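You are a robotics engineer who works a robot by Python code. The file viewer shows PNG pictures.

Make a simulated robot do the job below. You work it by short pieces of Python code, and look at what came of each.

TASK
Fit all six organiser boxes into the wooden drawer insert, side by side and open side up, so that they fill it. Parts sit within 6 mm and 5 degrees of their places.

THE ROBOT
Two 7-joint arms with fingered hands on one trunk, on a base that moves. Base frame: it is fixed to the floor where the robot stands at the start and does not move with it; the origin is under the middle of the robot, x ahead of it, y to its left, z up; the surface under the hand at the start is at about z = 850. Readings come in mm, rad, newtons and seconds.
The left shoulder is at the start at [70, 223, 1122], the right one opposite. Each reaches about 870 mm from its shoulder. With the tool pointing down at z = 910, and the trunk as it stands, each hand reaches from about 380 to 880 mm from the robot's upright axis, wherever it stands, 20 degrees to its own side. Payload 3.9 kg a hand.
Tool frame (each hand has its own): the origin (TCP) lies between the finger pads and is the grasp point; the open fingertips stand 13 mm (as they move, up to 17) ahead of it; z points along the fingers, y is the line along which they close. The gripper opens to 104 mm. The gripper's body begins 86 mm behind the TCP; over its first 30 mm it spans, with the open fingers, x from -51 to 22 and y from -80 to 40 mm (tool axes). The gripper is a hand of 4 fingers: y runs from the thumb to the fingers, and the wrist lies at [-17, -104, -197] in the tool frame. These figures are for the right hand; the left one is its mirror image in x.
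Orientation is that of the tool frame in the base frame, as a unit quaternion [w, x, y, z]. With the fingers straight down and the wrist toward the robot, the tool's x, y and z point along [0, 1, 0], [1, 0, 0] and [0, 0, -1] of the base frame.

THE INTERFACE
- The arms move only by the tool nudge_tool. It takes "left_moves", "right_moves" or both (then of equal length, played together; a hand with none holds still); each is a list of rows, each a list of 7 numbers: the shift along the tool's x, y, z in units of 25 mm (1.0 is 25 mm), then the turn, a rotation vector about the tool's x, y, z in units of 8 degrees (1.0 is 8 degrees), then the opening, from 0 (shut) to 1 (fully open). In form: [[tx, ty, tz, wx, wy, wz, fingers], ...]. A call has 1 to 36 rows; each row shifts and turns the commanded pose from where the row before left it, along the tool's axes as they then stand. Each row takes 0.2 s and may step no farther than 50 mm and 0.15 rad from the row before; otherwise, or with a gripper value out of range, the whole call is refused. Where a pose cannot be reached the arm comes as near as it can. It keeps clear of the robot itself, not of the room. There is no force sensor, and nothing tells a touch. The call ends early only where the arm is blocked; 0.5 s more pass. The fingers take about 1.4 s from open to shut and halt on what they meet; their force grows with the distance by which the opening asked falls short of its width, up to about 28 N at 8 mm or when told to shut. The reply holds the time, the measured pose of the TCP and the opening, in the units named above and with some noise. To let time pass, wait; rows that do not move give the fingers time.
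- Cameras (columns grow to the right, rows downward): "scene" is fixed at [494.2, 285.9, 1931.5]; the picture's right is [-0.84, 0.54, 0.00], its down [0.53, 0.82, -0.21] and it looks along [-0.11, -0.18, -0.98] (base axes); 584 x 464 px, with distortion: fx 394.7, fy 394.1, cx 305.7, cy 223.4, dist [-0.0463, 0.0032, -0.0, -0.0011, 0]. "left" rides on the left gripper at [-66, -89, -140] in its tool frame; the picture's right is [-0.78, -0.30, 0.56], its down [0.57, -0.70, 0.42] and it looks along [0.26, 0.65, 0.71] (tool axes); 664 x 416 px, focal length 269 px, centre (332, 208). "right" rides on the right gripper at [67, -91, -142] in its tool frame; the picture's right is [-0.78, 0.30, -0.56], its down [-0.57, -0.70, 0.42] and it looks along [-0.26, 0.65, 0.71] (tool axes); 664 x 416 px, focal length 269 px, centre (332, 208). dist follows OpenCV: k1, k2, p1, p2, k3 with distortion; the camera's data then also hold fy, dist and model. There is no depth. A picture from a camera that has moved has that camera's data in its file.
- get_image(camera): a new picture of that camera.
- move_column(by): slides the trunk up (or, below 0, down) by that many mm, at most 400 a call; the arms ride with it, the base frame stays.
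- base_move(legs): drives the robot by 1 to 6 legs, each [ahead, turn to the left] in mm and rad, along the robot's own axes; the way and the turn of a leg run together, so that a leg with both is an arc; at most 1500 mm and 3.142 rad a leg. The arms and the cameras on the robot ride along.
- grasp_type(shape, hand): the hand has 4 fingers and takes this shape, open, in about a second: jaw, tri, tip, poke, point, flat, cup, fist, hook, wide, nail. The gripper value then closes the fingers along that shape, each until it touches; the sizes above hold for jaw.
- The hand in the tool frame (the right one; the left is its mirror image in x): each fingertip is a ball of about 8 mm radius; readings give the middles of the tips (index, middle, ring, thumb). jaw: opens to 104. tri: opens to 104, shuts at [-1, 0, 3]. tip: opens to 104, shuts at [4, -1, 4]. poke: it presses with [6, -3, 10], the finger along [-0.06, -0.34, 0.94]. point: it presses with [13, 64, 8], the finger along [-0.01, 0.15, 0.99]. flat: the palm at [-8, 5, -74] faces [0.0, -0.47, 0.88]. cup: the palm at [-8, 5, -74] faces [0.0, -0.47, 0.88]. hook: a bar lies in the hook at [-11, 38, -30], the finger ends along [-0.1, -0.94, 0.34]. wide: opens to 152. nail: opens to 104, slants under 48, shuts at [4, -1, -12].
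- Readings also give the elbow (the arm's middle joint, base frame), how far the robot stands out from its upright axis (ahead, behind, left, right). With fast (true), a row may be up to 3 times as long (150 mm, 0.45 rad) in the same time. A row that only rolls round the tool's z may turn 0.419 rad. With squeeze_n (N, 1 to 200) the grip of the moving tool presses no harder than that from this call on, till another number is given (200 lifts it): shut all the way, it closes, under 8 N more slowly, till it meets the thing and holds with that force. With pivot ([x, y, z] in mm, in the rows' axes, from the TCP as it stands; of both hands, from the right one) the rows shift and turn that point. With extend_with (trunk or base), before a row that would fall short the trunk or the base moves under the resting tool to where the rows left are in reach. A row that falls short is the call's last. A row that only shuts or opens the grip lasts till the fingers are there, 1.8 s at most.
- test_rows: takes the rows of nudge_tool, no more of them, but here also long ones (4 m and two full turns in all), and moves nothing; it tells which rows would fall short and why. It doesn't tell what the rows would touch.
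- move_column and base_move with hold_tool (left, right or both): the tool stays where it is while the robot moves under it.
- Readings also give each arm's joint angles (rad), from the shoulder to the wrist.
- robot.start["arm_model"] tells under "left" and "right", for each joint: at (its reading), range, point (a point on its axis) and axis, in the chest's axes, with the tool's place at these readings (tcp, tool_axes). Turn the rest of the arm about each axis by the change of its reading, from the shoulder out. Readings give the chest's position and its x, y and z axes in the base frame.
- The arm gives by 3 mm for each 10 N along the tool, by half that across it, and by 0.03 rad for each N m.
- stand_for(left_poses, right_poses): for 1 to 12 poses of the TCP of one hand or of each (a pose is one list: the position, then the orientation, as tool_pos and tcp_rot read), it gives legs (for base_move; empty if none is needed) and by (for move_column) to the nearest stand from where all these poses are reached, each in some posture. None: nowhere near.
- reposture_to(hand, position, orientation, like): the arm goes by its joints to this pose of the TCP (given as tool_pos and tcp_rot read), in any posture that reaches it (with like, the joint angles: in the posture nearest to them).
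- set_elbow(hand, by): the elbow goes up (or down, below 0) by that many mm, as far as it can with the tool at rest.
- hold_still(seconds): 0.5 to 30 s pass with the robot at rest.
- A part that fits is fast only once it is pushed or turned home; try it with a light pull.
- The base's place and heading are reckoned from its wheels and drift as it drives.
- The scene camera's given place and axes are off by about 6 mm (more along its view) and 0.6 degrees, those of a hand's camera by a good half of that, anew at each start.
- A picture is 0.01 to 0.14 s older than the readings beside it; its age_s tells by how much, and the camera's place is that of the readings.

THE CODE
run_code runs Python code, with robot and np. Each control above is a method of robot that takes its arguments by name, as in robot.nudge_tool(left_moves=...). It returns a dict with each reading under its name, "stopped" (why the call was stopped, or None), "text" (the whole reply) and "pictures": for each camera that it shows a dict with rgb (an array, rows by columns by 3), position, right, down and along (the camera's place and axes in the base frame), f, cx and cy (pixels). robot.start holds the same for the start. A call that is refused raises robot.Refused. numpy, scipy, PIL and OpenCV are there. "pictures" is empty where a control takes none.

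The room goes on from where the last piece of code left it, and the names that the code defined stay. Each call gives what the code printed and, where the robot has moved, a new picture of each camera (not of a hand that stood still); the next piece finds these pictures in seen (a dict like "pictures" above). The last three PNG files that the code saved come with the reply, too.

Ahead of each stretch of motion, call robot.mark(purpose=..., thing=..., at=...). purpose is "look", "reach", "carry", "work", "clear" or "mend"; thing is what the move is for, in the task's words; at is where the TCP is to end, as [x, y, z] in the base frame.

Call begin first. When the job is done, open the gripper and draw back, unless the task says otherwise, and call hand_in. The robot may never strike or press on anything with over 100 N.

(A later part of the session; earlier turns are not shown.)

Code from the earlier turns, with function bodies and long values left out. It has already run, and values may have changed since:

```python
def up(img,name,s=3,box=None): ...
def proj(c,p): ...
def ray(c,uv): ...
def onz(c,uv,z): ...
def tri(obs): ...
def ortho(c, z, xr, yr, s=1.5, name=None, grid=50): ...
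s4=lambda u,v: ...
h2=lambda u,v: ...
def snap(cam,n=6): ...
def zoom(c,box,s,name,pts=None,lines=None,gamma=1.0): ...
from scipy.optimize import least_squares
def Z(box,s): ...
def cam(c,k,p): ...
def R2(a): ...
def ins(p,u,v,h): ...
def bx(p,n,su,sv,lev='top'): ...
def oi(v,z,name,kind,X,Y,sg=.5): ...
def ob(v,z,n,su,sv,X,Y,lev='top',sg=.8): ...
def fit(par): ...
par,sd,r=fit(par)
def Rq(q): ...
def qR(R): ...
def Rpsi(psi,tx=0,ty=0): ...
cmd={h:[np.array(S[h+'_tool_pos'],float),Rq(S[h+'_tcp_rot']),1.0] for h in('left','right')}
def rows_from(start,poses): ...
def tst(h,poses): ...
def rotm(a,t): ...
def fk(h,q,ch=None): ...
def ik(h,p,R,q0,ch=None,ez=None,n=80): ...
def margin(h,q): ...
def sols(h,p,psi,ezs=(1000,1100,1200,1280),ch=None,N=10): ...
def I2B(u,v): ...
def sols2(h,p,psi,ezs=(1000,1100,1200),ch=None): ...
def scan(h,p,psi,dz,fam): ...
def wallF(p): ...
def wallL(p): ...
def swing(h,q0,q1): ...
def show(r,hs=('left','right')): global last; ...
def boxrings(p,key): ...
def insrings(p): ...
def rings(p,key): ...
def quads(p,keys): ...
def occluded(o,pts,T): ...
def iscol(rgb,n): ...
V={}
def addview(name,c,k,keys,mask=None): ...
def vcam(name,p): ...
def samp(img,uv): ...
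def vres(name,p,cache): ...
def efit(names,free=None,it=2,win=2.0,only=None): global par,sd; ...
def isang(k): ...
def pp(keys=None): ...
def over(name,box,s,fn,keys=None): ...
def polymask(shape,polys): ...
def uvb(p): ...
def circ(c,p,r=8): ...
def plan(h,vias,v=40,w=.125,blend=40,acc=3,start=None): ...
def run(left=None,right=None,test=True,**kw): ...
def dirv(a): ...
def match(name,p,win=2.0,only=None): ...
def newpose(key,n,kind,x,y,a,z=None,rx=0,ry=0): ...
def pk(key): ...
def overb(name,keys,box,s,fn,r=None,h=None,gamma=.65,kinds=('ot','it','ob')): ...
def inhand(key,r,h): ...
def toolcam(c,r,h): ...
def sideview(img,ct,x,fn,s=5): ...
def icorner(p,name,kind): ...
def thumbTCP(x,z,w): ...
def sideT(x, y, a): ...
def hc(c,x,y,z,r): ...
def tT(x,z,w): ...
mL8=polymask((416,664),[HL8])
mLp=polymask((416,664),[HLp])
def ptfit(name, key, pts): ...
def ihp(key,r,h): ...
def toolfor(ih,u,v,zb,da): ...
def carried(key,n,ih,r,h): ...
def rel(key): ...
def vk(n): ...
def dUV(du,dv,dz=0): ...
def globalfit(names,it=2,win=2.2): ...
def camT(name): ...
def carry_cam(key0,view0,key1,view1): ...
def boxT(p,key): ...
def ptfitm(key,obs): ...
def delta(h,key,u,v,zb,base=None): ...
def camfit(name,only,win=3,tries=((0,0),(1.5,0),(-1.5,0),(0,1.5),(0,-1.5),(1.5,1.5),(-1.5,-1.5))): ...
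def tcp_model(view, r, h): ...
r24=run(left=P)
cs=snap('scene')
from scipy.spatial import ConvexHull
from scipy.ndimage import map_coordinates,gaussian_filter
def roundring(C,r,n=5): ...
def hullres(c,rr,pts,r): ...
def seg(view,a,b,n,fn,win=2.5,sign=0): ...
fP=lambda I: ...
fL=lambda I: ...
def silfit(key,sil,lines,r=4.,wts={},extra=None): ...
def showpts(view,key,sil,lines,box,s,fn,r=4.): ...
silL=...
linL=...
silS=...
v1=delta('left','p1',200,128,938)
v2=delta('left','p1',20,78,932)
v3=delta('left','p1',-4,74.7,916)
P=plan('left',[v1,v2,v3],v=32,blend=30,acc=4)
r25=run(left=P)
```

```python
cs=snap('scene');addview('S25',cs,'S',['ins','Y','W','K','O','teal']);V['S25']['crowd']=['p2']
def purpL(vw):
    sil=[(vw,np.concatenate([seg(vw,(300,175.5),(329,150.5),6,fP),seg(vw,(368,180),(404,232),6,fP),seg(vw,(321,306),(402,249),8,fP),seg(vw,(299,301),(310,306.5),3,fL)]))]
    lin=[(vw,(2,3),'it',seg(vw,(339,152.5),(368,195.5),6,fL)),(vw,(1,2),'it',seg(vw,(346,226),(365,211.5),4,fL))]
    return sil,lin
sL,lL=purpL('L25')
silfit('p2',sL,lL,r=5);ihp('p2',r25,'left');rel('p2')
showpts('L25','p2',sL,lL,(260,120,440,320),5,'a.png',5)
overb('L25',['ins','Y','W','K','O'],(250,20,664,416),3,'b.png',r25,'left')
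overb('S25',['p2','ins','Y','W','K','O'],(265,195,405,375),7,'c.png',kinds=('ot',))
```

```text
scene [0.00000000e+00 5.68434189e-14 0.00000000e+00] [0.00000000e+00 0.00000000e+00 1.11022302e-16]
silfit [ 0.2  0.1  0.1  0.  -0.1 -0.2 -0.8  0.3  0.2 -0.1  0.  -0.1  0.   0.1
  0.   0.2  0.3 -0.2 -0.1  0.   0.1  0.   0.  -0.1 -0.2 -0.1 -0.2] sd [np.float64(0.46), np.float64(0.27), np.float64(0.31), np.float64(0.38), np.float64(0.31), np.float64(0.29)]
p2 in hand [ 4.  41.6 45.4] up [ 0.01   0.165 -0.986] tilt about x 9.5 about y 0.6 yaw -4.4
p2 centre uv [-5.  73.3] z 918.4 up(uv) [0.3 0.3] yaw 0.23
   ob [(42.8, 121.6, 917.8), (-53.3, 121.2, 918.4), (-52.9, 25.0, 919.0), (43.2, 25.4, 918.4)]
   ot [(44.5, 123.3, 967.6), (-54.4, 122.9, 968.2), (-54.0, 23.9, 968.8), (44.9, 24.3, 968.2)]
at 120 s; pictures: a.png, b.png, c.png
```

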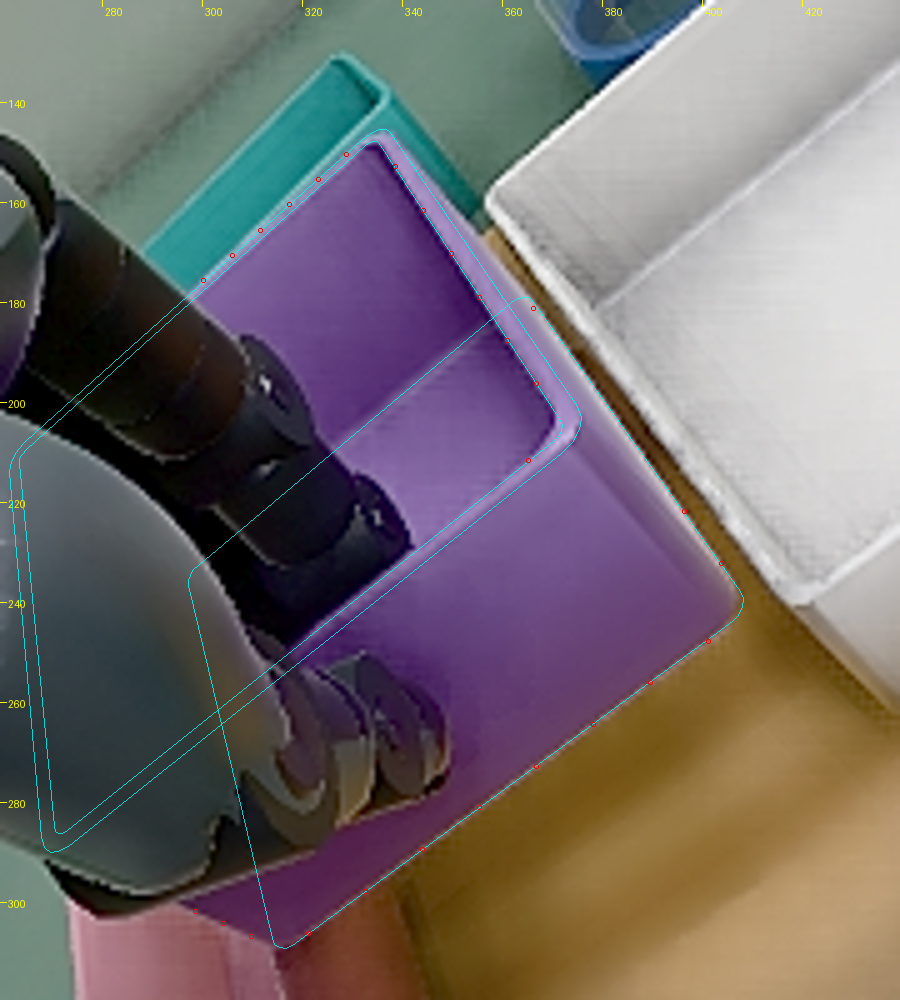

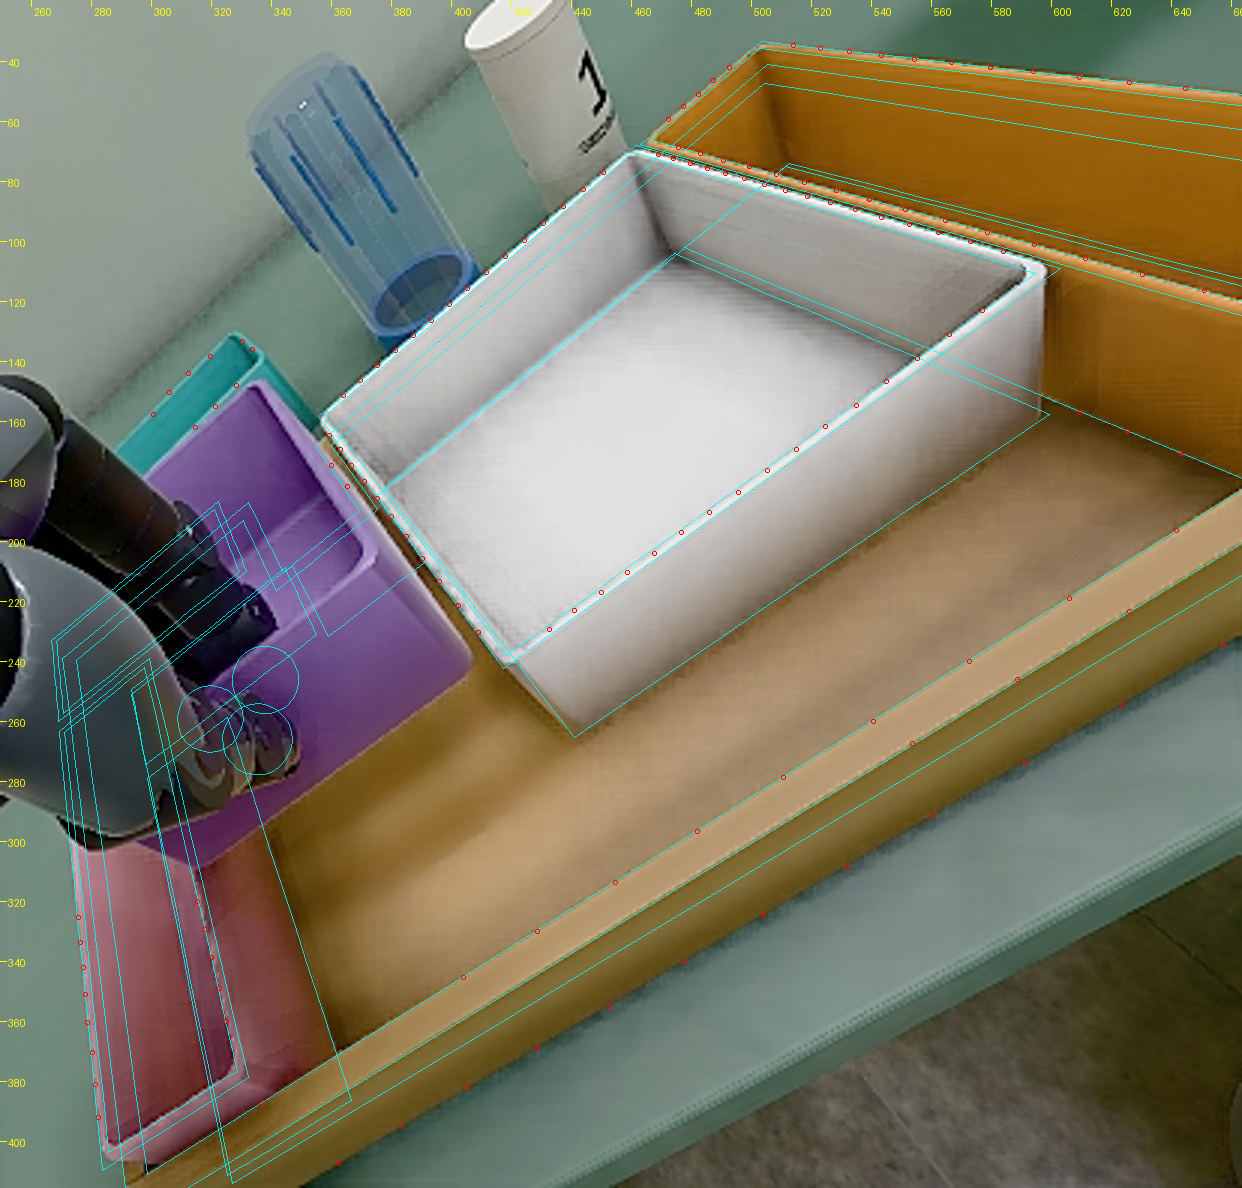

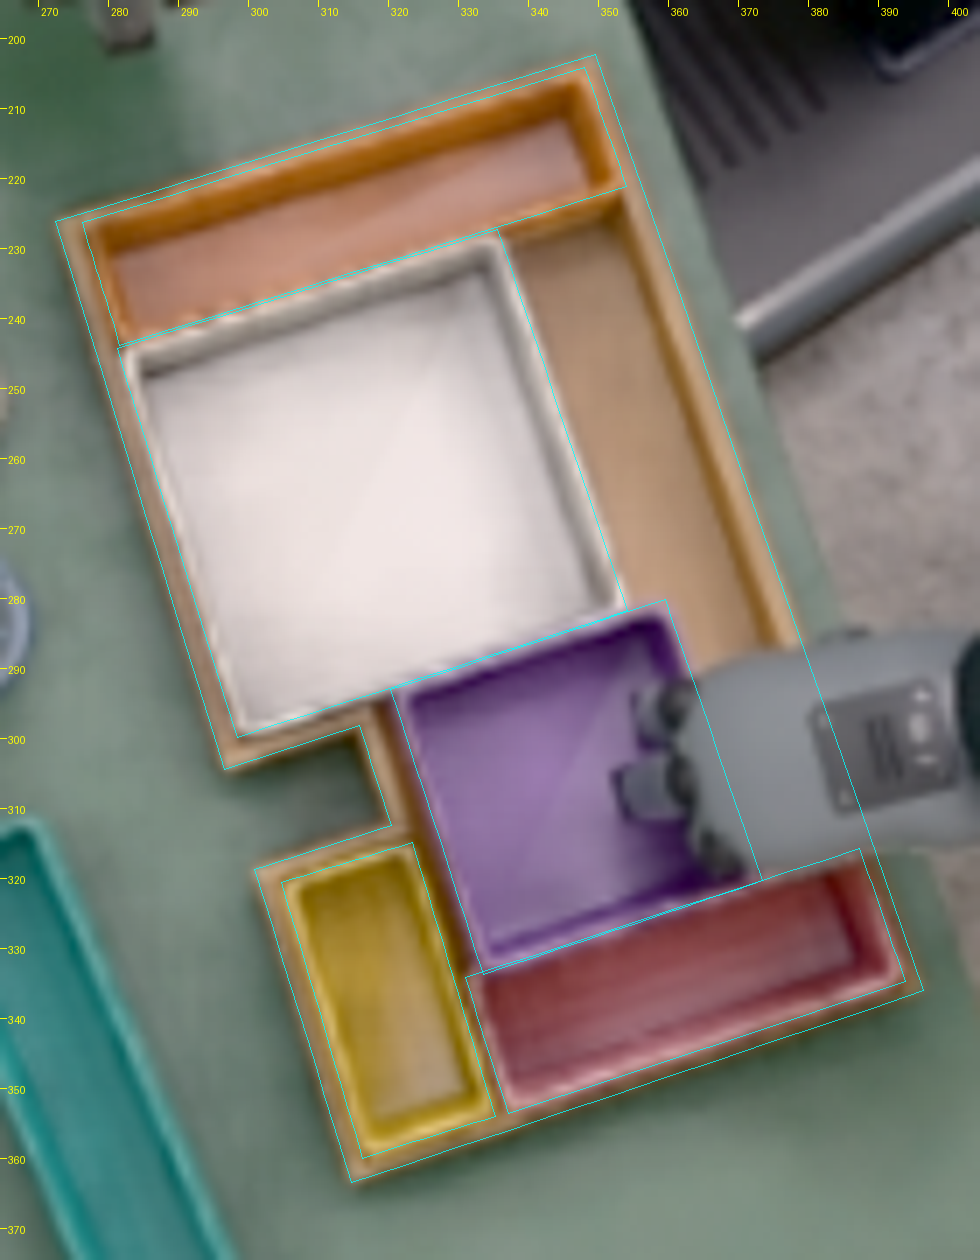

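```python
v1=delta('left','p2',-4,74.6,911);v2=delta('left','p2',-3.5,74.6,868);v3=delta('left','p2',1.3,74.6,859.5);v4=delta('left','p2',1.3,74.6,857)
robot.mark(purpose='carry',thing='purple organiser box',at=v4[0].tolist())
P=plan('left',[v1,v2,v3,v4],v=13,blend=4,acc=3)
r26=run(left=P)
if r26:
    c=snap('left');addview('L26',c,'L',['ins','Y','W','K','O','teal'],mL8);V['L26']['crowd']=['p3']
    carry_cam('p2','L25','p3','L26')
    camfit('L26',['ins','W','K','O'])
    carry_cam('p2','L25','p3','L26');rel('p3')
    overb('L26',['p3','ins','W','K'],(230,100,530,400),4,'a.png',r26,'left')
    cs=snap('scene');addview('S26',cs,'S',['ins','Y','W','K','O','teal'])
    overb('S26',['p3','ins','Y','W','K','O'],(285,260,405,375),8,'c.png',kinds=('ot',))
```

```text
stopped None t 122.0 chest [0.6, -0.1, 1371.0]
left [371.1 341.8 896.5] err [-2.2  1.6  2. ] [-0.08  0.1   0.08] grip 0.3 q [-0.578, 1.183, -0.419, 1.944, -0.26, -0.115, 1.098] elbow [-24.3, 479.1, 1270.8]
tips [[-6.3, 7.4, 3.7], [10.6, 6.4, 2.8], [30.7, -5.0, -65.4], [0.2, -6.1, 2.0]]
left [0.00000000e+00 0.00000000e+00 1.13686838e-13] [0. 0. 0.]
camfit 104 of 126
L26_0 -0.33±0.32 | L26_1 0.18±0.26 | L26_2 -1.57±0.19 | L26_3 -0.05±0.06 | L26_4 0.04±0.07 | L26_5 -0.05±0.05
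p3 centre uv [ 0.6 74.1] z 858.0 up(uv) [0.1 0.3] yaw -0.05
   ob [(48.7, 122.1, 857.8), (-47.4, 122.2, 857.9), (-47.5, 26.1, 858.3), (48.6, 26.0, 858.2)]
   ot [(50.2, 123.8, 907.6), (-48.8, 123.8, 907.7), (-48.9, 24.9, 908.1), (50.1, 24.8, 908.0)]
scene [0.00000000e+00 5.68434189e-14 0.00000000e+00] [0.00000000e+00 0.00000000e+00 1.11022302e-16]
at 122 s; pictures: scene, left, a.png, c.png
```

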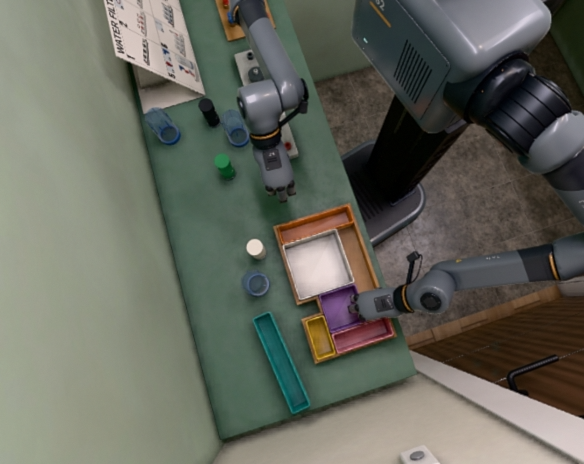

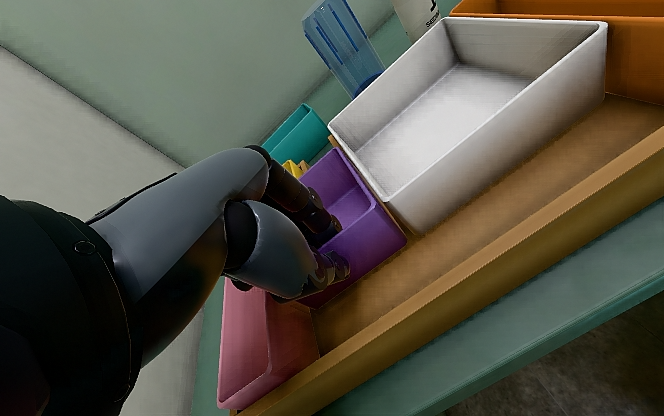

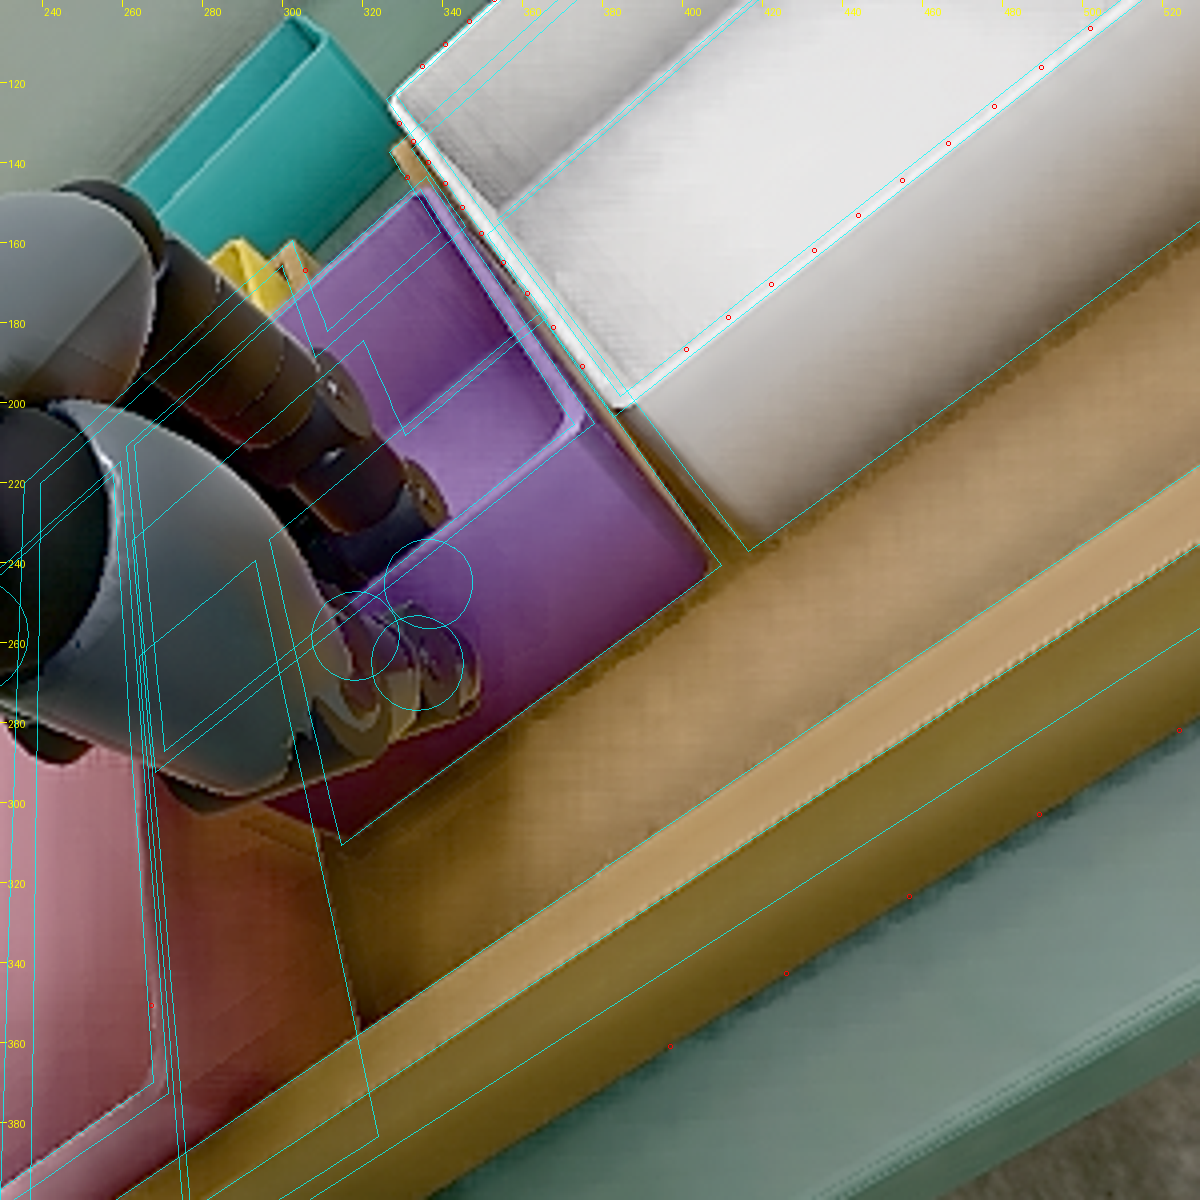

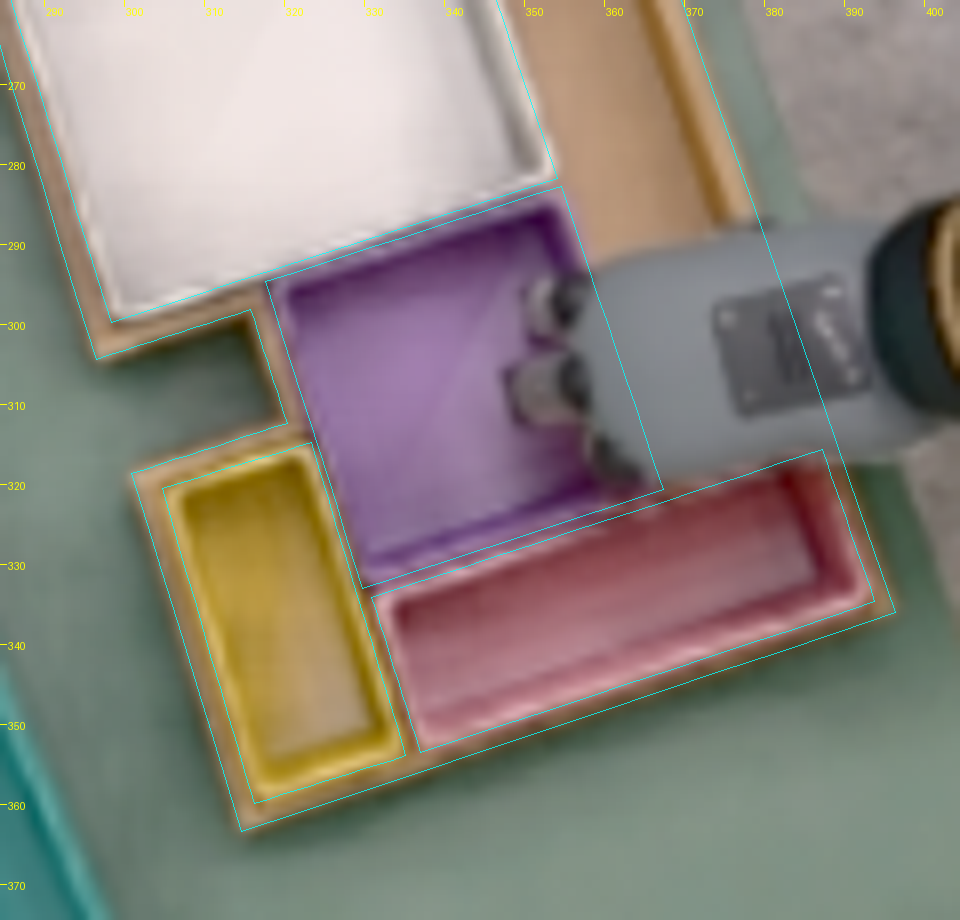

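```python
v=delta('left','p3',1.1,74.3,856.5)
robot.mark(purpose='carry',thing='purple organiser box',at=v[0].tolist())
r=run(left=[v])
p0,R0,_=cmd['left']
robot.mark(purpose='clear',thing='purple organiser box',at=(p0+[0,0,55]).tolist())
r=run(left=[(p0,R0,.21)])
tp=np.array([par['tealx'],par['tealy']]);ta=np.degrees(par['teala'])
off=np.array([-2.6,2.6,0.6])  # usual offset of the real tool from its aim
gt=np.r_[tp-22.3*dirv(ta)[:2]-2*dirv(ta+90)[:2],895.3]-off
robot.mark(purpose='reach',thing='teal organiser box',at=gt.tolist())
P=plan('left',[(p0+[0,0,62],R0,.21),(gt+[-10,0,68],ta,.21),(gt+[0,0,32],ta,.21)],v=38,blend=30)
r27=run(left=P)
if r27:
    c=snap('left');addview('L27',c,'L',['teal','ins','Y','W'],mLp)
    camfit('L27',['teal','ins','Y','W'])
    overb('L27',['teal'],(150,60,600,416),3,'a.png',r27,'left')
    pt,Rt=tcp_model('L27',r27,'left');print(pt,pt-cmd['left'][0]);print(Rt.inv().apply(boxrings(par,'teal')['ot']-pt).round(1))
```

```text
stopped None t 122.7 chest [0.0, -0.3, 1371.1]
left [370.9 342.  892.9] err [-2.9  1.9  0. ] [0.33 0.1  0.08] grip 0.3 q [-0.578, 1.173, -0.417, 1.937, -0.269, -0.117, 1.091] elbow [-24.5, 478.2, 1265.6]
tips [[-6.3, 7.4, 3.7], [10.6, 6.4, 2.8], [30.7, -5.0, -65.4], [0.2, -6.1, 2.0]]
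stopped None t 124.3 chest [0.2, -0.3, 1371.1]
left [370.9 342.  892.7] err [-2.9  1.9 -0.2] [ 0.14 -0.03  0.06] grip 23.4 q [-0.578, 1.171, -0.417, 1.937, -0.269, -0.117, 1.091] elbow [-25.8, 479.0, 1265.9]
tips [[-7.7, 18.8, 4.0], [10.5, 18.5, 3.5], [29.5, -6.4, -53.9], [0.0, -20.2, 2.8]]
stopped None t 126.8 chest [-0.3, -0.6, 1370.1]
left [596.5 360.5 927. ] err [-2.6  3.9  0.3] [ 0.01  0.16 -0.22] grip 23.7 q [0.583, 1.232, -1.169, 1.599, 0.723, -0.456, 0.815] elbow [197.6, 475.0, 1289.0]
tips [[-7.7, 18.8, 4.0], [10.5, 18.5, 3.5], [29.5, -6.4, -53.9], [0.0, -20.2, 2.8]]
left [0. 0. 0.] [0. 0. 0.]
camfit 107 of 148
L27_0 -1.83±0.27 | L27_1 0.17±0.27 | L27_2 -1.40±0.22 | L27_3 0.03±0.08 | L27_4 -0.03±0.08 | L27_5 0.04±0.07
[596.30447631 361.7234509  929.05644623] [-2.81650307  5.14947733  2.35644623]
[[ 124.4   46.8   28.6]
 [ 124.2   -2.    28.7]
 [-125.2   -0.9   28.6]
 [-125.    47.9   28.5]]
at 127 s; pictures: scene, left, a.png
```

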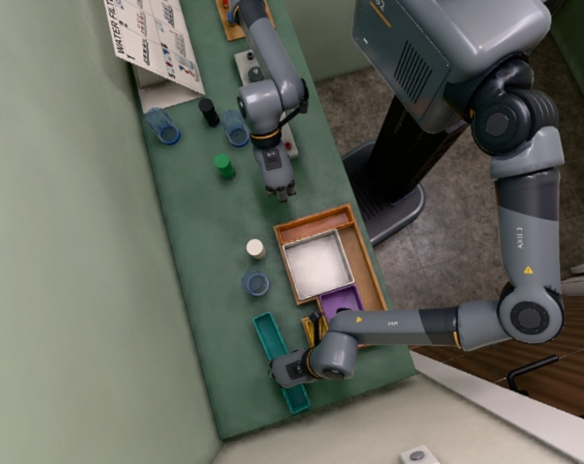

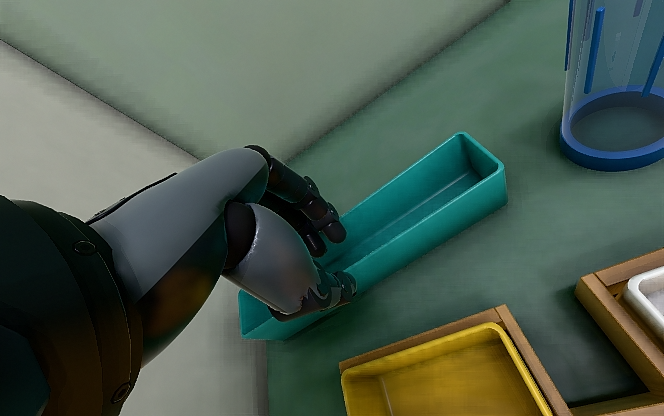

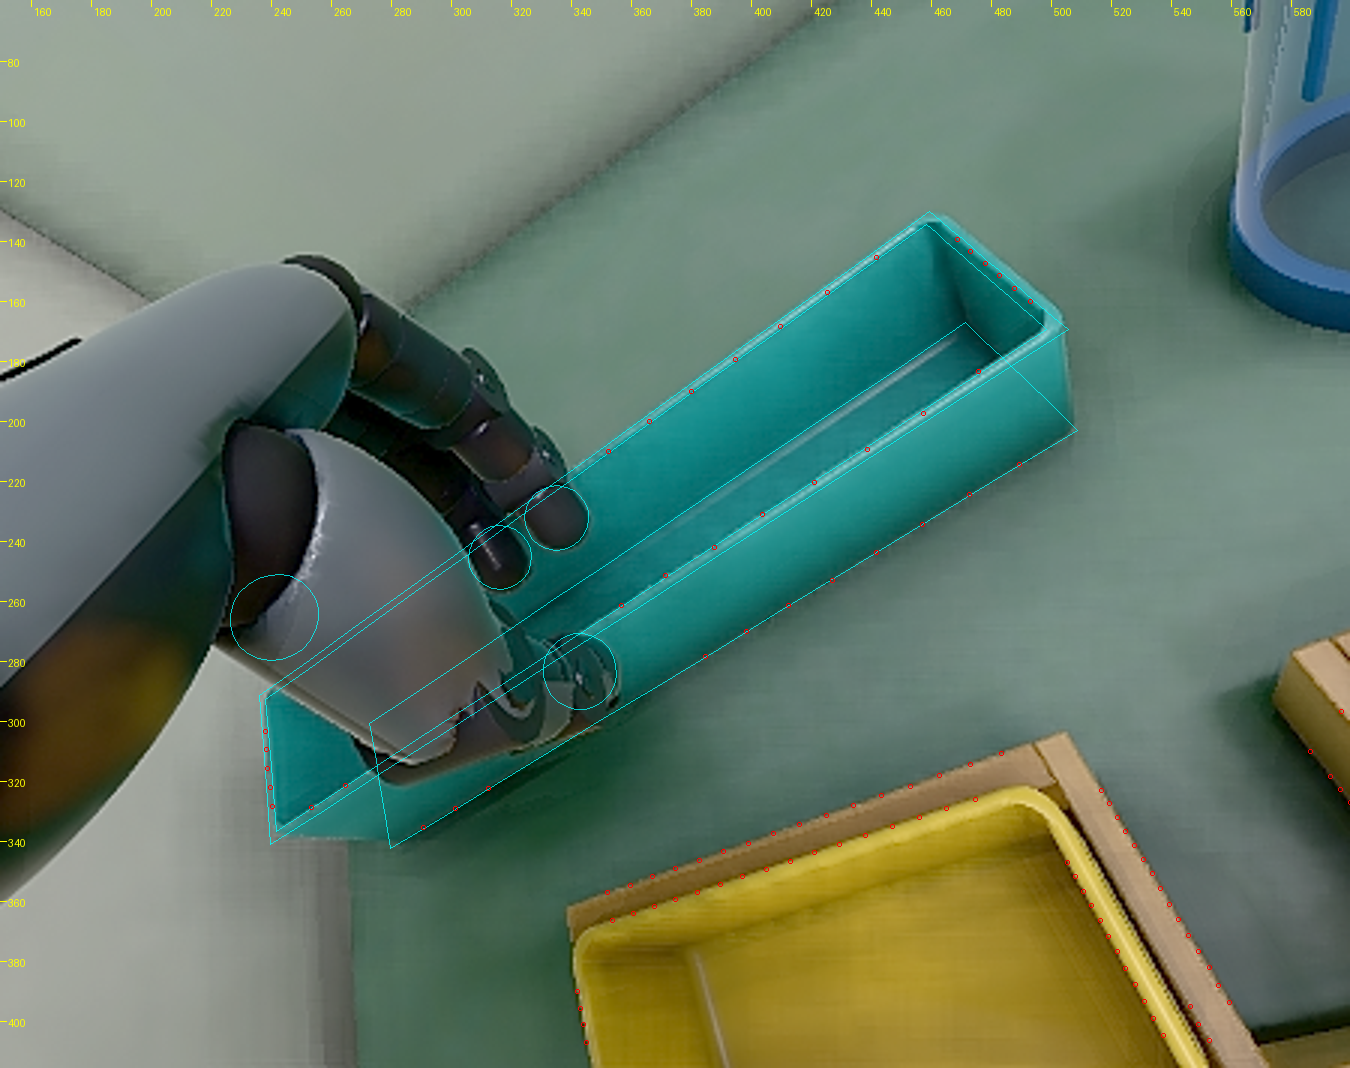

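```python
p0,R0,g0=cmd['left']
g=p0+R0.apply([-2.2,0.3,0]);g[2]=893.6
robot.mark(purpose='reach',thing='teal organiser box',at=g.tolist())
P=plan('left',[(np.r_[g[:2],912],R0,g0),(g,R0,g0)],v=18,blend=6,acc=2)+[(g,R0,0)]
r28=run(left=P,squeeze_n=22)
c=snap('left');addview('L28',c,'L',['teal','ins','Y','W'],mL8)
camfit('L28',['ins','Y','W'])
overb('L28',['teal'],(150,60,600,416),3,'a.png',r28,'left')
pt,Rt=tcp_model('L28',r28,'left');print(pt,pt-cmd['left'][0]);print(Rt.inv().apply(boxrings(par,'teal')['ot']-pt).round(1))
```

```text
stopped None t 129.7 chest [-0.3, -0.7, 1370.1]
left [596.  357.9 893.9] err [-3.1  3.5  0.3] [ 0.01  0.16 -0.22] grip 1.8 q [0.548, 1.148, -1.164, 1.506, 0.66, -0.421, 0.824] elbow [198.9, 462.3, 1266.5]
tips [[-7.1, 5.1, 3.6], [11.1, 5.8, 3.2], [29.3, -7.3, -59.3], [0.1, -7.4, 1.9]]
left [5.68434189e-14 5.68434189e-14 0.00000000e+00] [0.00000000e+00 0.00000000e+00 1.11022302e-16]
camfit 64 of 107
L28_0 -0.47±0.23 | L28_1 0.31±0.24 | L28_2 -0.39±0.23 | L28_3 -0.11±0.10 | L28_4 0.17±0.09 | L28_5 0.00±0.11
[595.24168073 358.21380215 893.90173194] [-3.86807393  3.86016054  0.30173194]
[[ 128.    47.3   -7. ]
 [ 127.8   -1.5   -6.7]
 [-121.6   -0.5   -6.3]
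 [-121.4   48.3   -6.6]]
at 130 s; pictures: scene, left, a.png
```

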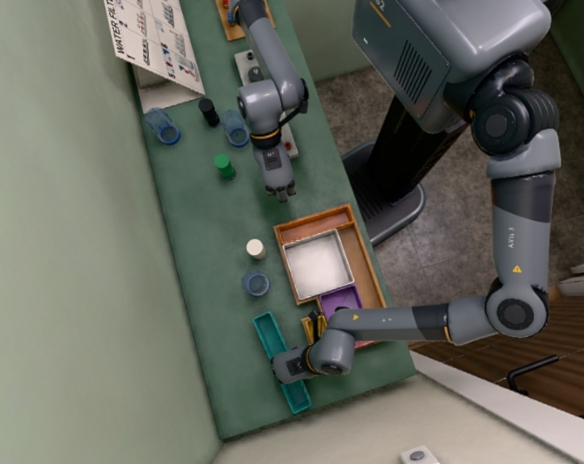

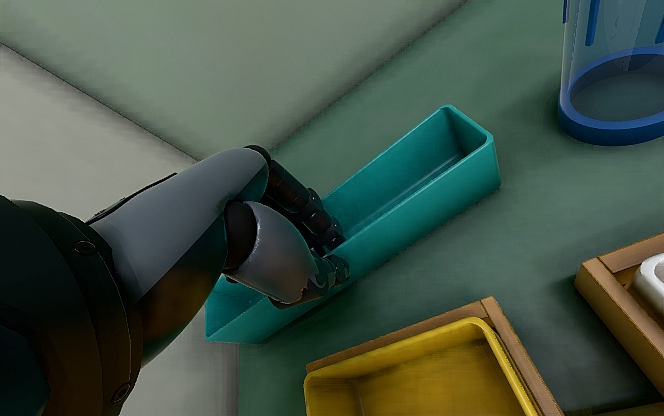

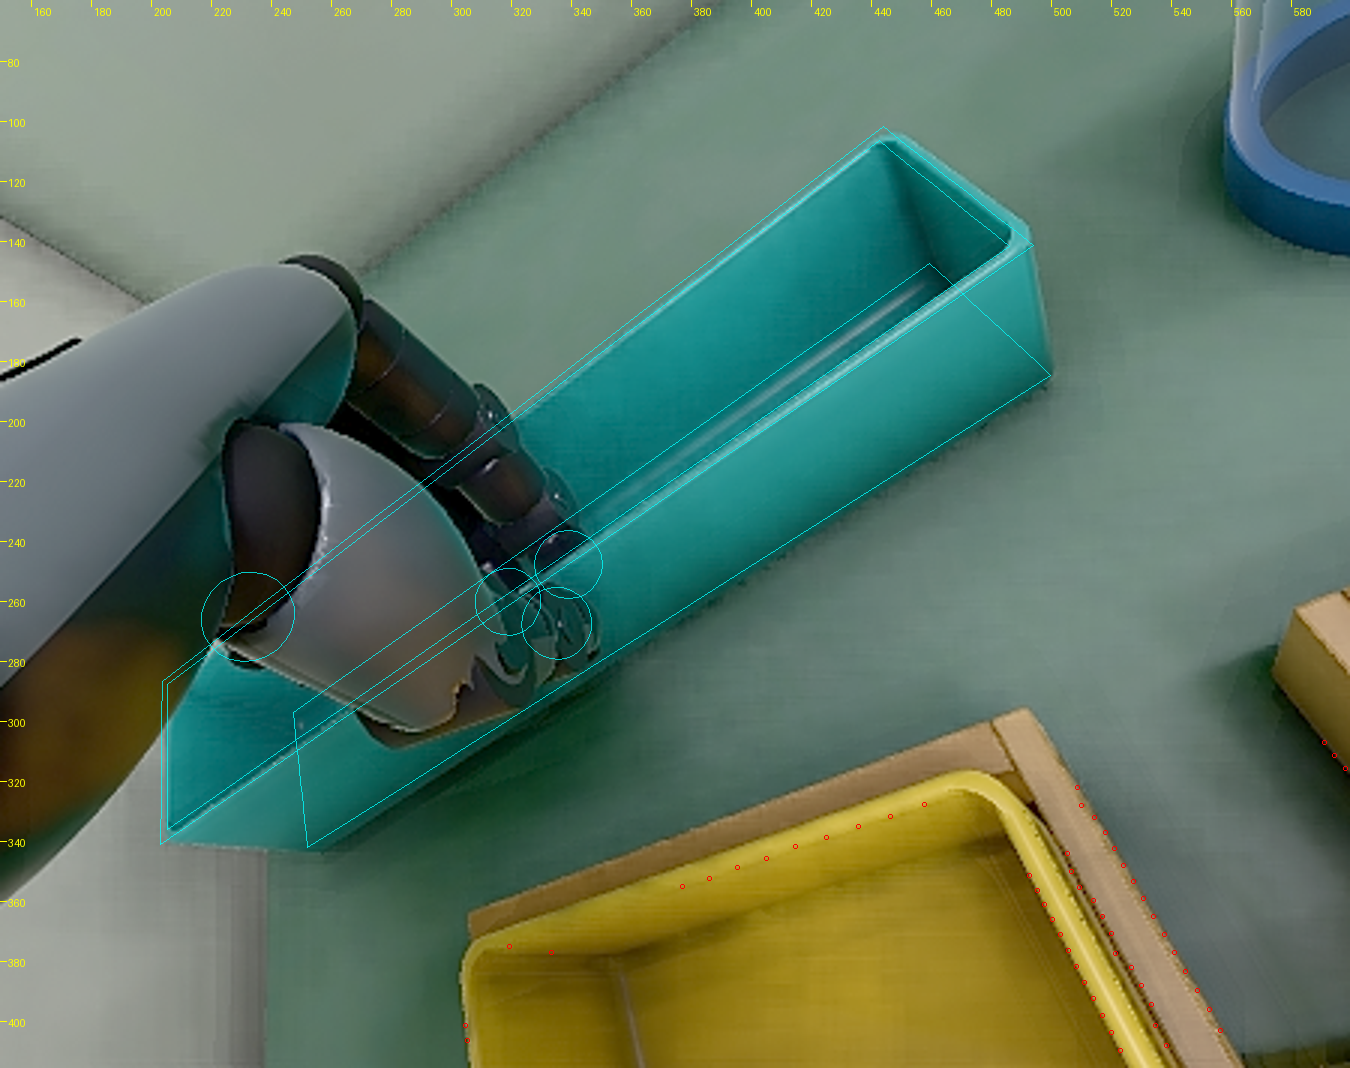

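```python
p0,R0,_=cmd['left']
robot.mark(purpose='carry',thing='teal organiser box',at=np.r_[I2B(-98,0),902].tolist())
P=plan('left',[(p0+[0,0,32],R0,0)],v=14,acc=3)
r29=run(left=P)
c=snap('left');addview('L29',c,'L',['ins','Y','W'],mL8)
camfit('L29',['ins','Y','W'])
carry_cam('teal','L28','t1','L29')
cs=snap('scene');addview('S29',cs,'S',['t1'])
overb('L29',['t1'],(180,80,540,380),4,'a.png',r29,'left')
overb('S29',['t1'],(230,300,350,430),8,'b.png')
```

```text
stopped None t 131.2 chest [-0.1, -0.5, 1370.0]
left [596.  357.4 927.2] err [-3.1  3.   1.6] [ 0.01  0.16 -0.22] grip 1.7 q [0.571, 1.225, -1.152, 1.606, 0.71, -0.468, 0.817] elbow [194.8, 472.4, 1285.3]
tips [[-8.2, 7.3, 2.9], [11.1, 5.8, 3.2], [29.9, -4.4, -63.6], [-0.4, -7.4, 1.0]]
left [0.00000000e+00 5.68434189e-14 0.00000000e+00] [0. 0. 0.]
camfit 74 of 118
L29_0 -1.72±0.28 | L29_1 -0.44±0.28 | L29_2 0.17±0.25 | L29_3 -0.03±0.09 | L29_4 -0.14±0.09 | L29_5 -0.04±0.08
scene [0.00000000e+00 5.68434189e-14 0.00000000e+00] [0.00000000e+00 0.00000000e+00 1.11022302e-16]
at 131 s; pictures: scene, left, a.png, b.png
```

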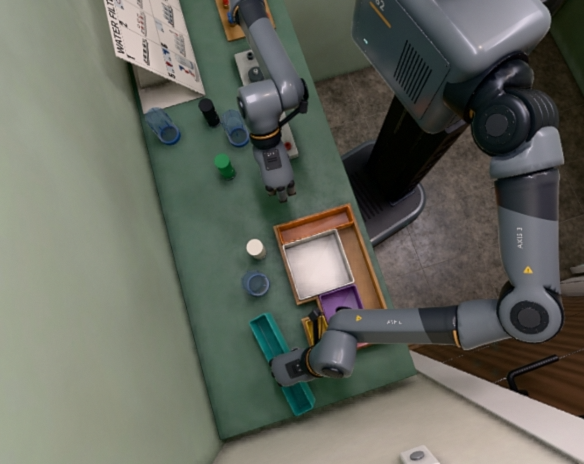

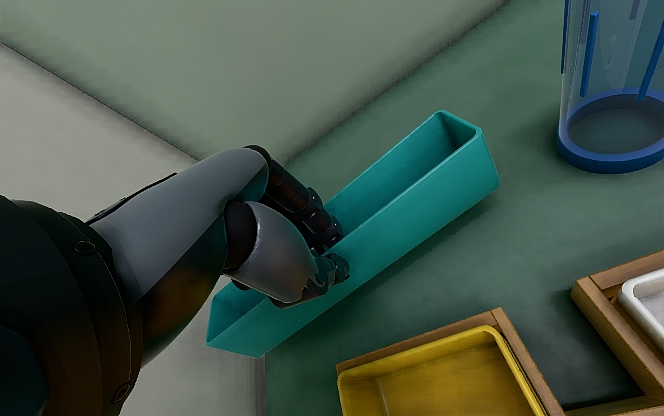

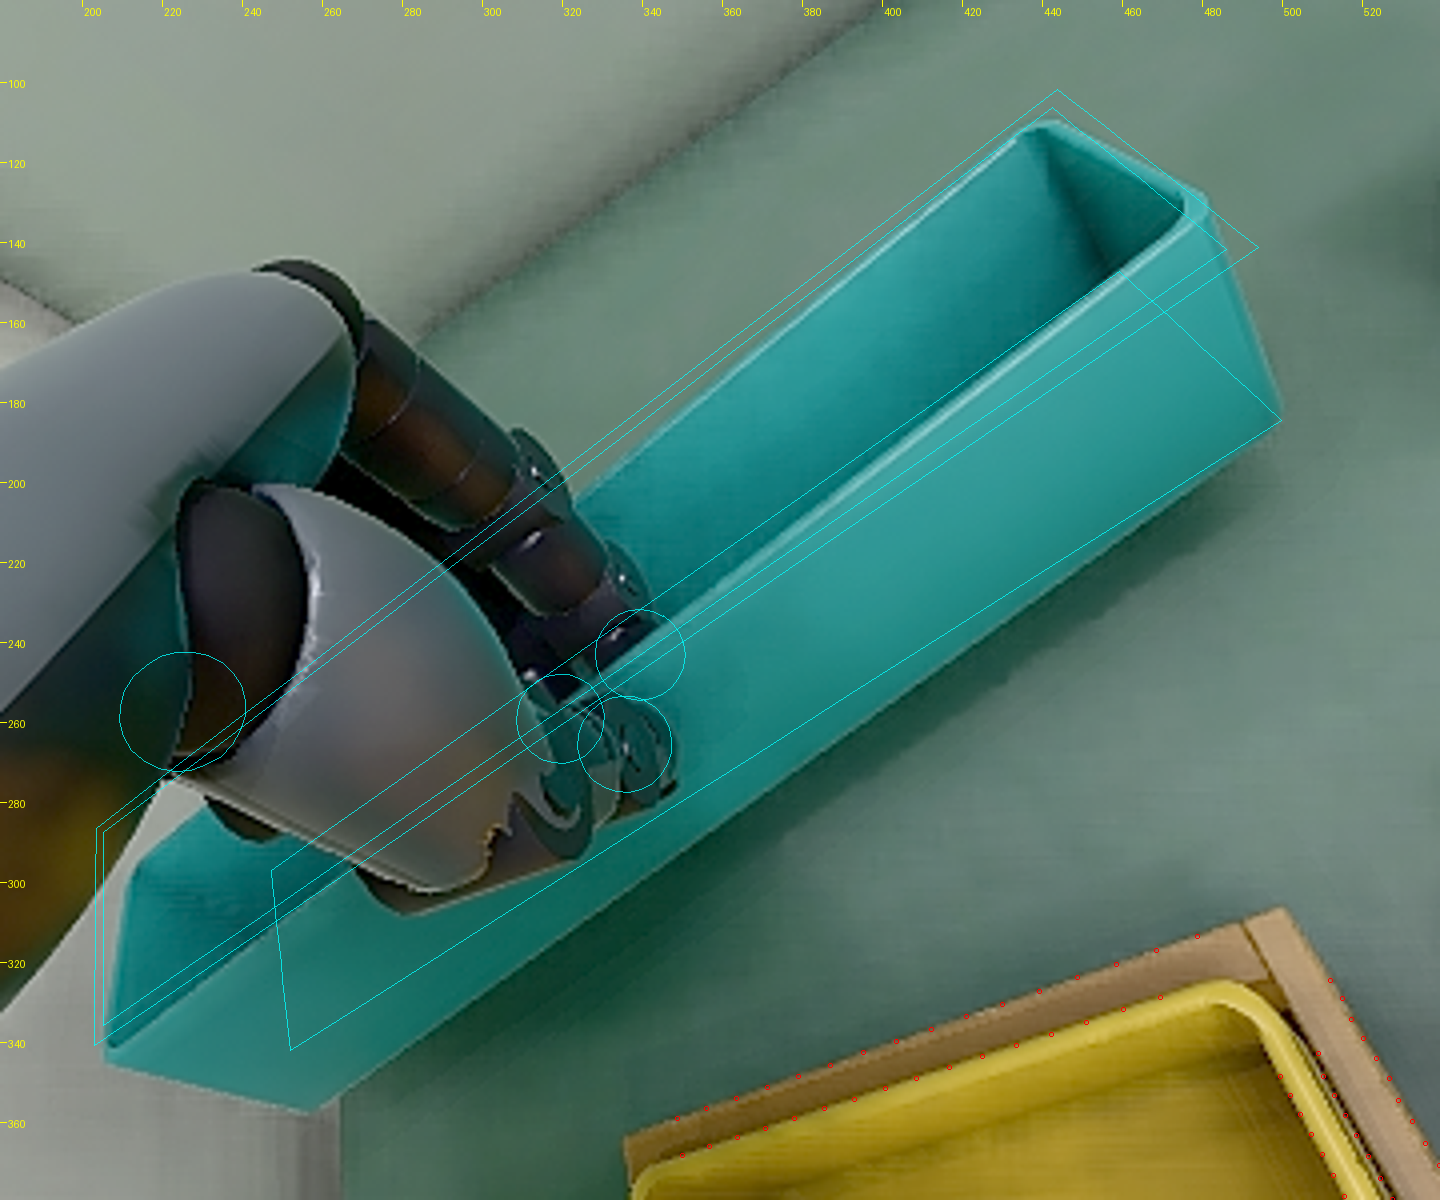

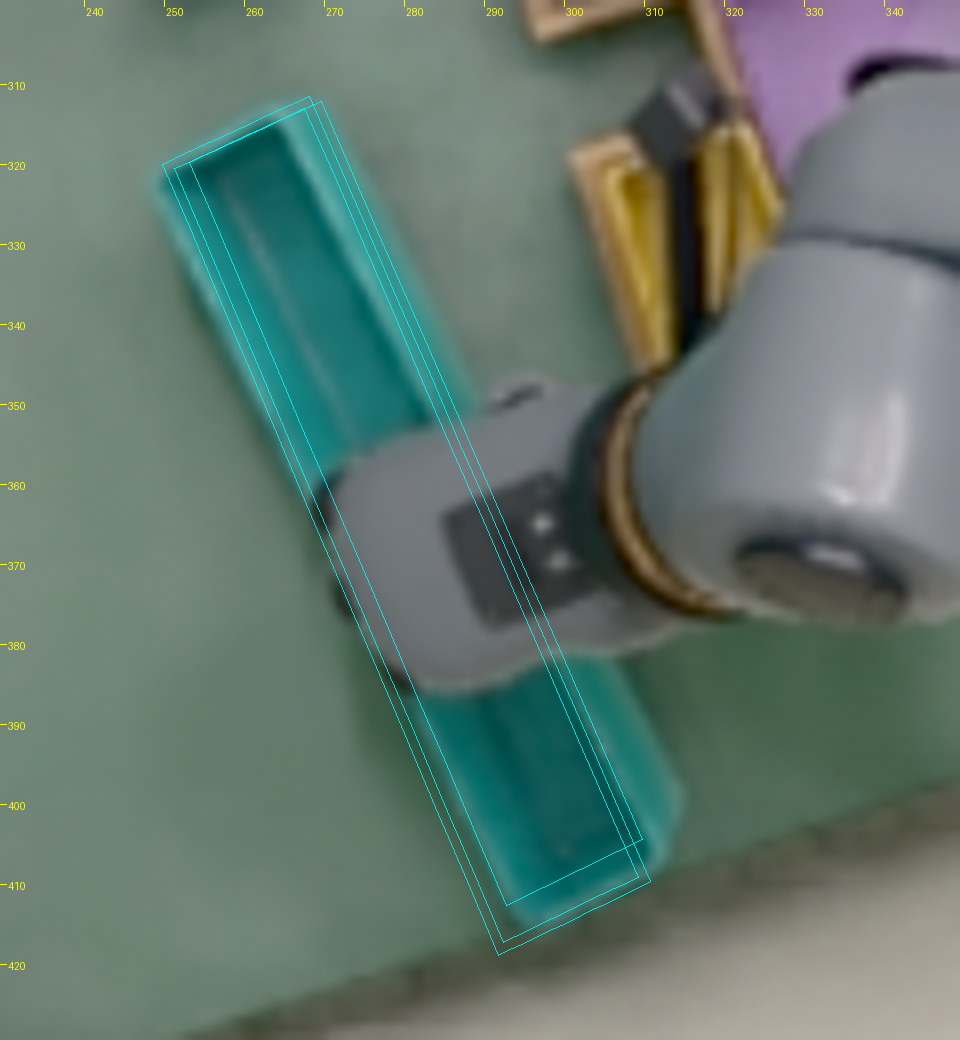

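```python
fT=lambda I:(I[...,1]+I[...,2])/2-I[...,0]
def tealL(vw,d=(0,0)):
    S=[((330,199.5),(430,116.3),8),((448.8,112),(475,125),4),((485.5,141),(498.3,176.5),4),((492.5,190.5),(265,353.8),14),((212.5,348),(251,357),4),((212.5,302.5),(207,335),4),((217.5,292.5),(228.8,283.8),2)]
    sil=[(vw,np.concatenate([seg(vw,np.add(a,d),np.add(b,d),n,fT).reshape(-1,2) for a,b,n in S]))]
    lin=[(vw,(1,2),'it',seg(vw,(352.5,229),(470,140),8,fL,win=2,sign=1))]
    return sil,lin
sL,lL=tealL('L29')
silS=[('S29',np.concatenate([seg('S29',a,b,n,fT).reshape(-1,2) for a,b,n in [((250,326),(266,358),5),((271,316),(287.5,348),5),((252,318.5),(263,313),3),((283,390),(292,409),4),((306.5,384),(313.5,397),3),((299,414),(309,408.5),3)]]))]
silfit('t1',sL,lL,r=5.5);ih=ihp('t1',r29,'left');rel('t1')
silfit('t1',sL+silS,lL,r=5.5);ih=ihp('t1',r29,'left');rel('t1')
showpts('L29','t1',sL,lL,(190,90,520,370),4,'a.png',5.5)
showpts('S29','t1',silS,[],(230,300,350,430),7,'b.png',5.5)
R_,t_=boxT(par,'t1');pt,Rt=tcp_model('L29',r29,'left');print('tips in box frame',((pt+Rt.apply(r29['left_fingertips'])-t_)@R_).round(1))
```

```text
silfit [-0.   0.1 -0.   0.2 -0.1  0.   0.   0.1 -0.1 -0.   0.1  0.2 -0.2 -0.
 -0.   0.1 -0.3 -0.1 -0.1  0.   0.   0.1  0.1  0.1  0.3  0.3  0.3  0.3
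  0.1 -0.1 -0.3 -0.3 -0.2 -0.   0.1  0.1  0.2  0.3 -0.  -0.1 -0.1 -0.
  0.3  0.2 -0.1  1.  -0.1 -0.2] sd [np.float64(0.19), np.float64(0.17), np.float64(0.16), np.float64(0.24), np.float64(0.2), np.float64(0.22)]
t1 in hand [ 3.7 13.6 46.8] up [ 0.012  0.187 -0.982] tilt about x 10.8 about y 0.7 yaw -3.9
t1 centre uv [179.  152.4] z 880.3 up(uv) [10.7  2. ] yaw 10.58
   ob [(178.5, 277.7, 876.0), (134.2, 269.4, 884.7), (179.4, 27.1, 884.7), (223.8, 35.4, 875.9)]
   ot [(189.0, 281.1, 924.6), (141.8, 272.3, 933.9), (187.6, 27.2, 933.8), (234.7, 36.0, 924.5)]
silfit [ 0.   0.1  0.   0.2  0.   0.1  0.1  0.2 -0.1 -0.1  0.   0.1 -0.3 -0.1
 -0.   0.1 -0.1  0.   0.   0.1  0.1  0.2  0.2  0.1  0.3  0.3  0.3  0.3
  0.  -0.2 -0.3 -0.3 -0.2 -0.1  0.1  0.   0.2  0.3 -0.  -0.1 -0.2 -0.
 -0.2 -0.1 -0.2 -0.4 -0.2 -0.3 -0.3 -0.3  0.8  0.9  0.6  0.1 -0.  -0.1
 -0.1  0.   0.3 -0.3 -0.2  0.   0.2 -0.1 -0.1  0.3  0.1 -0.1  1.  -0.2
 -0.2] sd [np.float64(0.17), np.float64(0.15), np.float64(0.14), np.float64(0.21), np.float64(0.17), np.float64(0.21)]
t1 in hand [ 3.6 13.7 47. ] up [ 0.011  0.186 -0.982] tilt about x 10.7 about y 0.6 yaw -4.0
t1 centre uv [179.1 152.3] z 880.2 up(uv) [10.7  1.9] yaw 10.71
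   ob [(178.5, 277.6, 876.2), (134.1, 269.2, 884.9), (179.8, 27.0, 884.2), (224.1, 35.4, 875.5)]
   ot [(188.9, 280.9, 924.8), (141.8, 272.0, 934.0), (188.0, 27.0, 933.4), (235.1, 35.9, 924.2)]
tips in box frame [[-14.5  -9.7  43.4]
 [-14.6   9.6  43. ]
 [-35.9  29.2 106.9]
 [-28.8  -0.9  42.6]]
at 131 s; pictures: a.png, b.png
```

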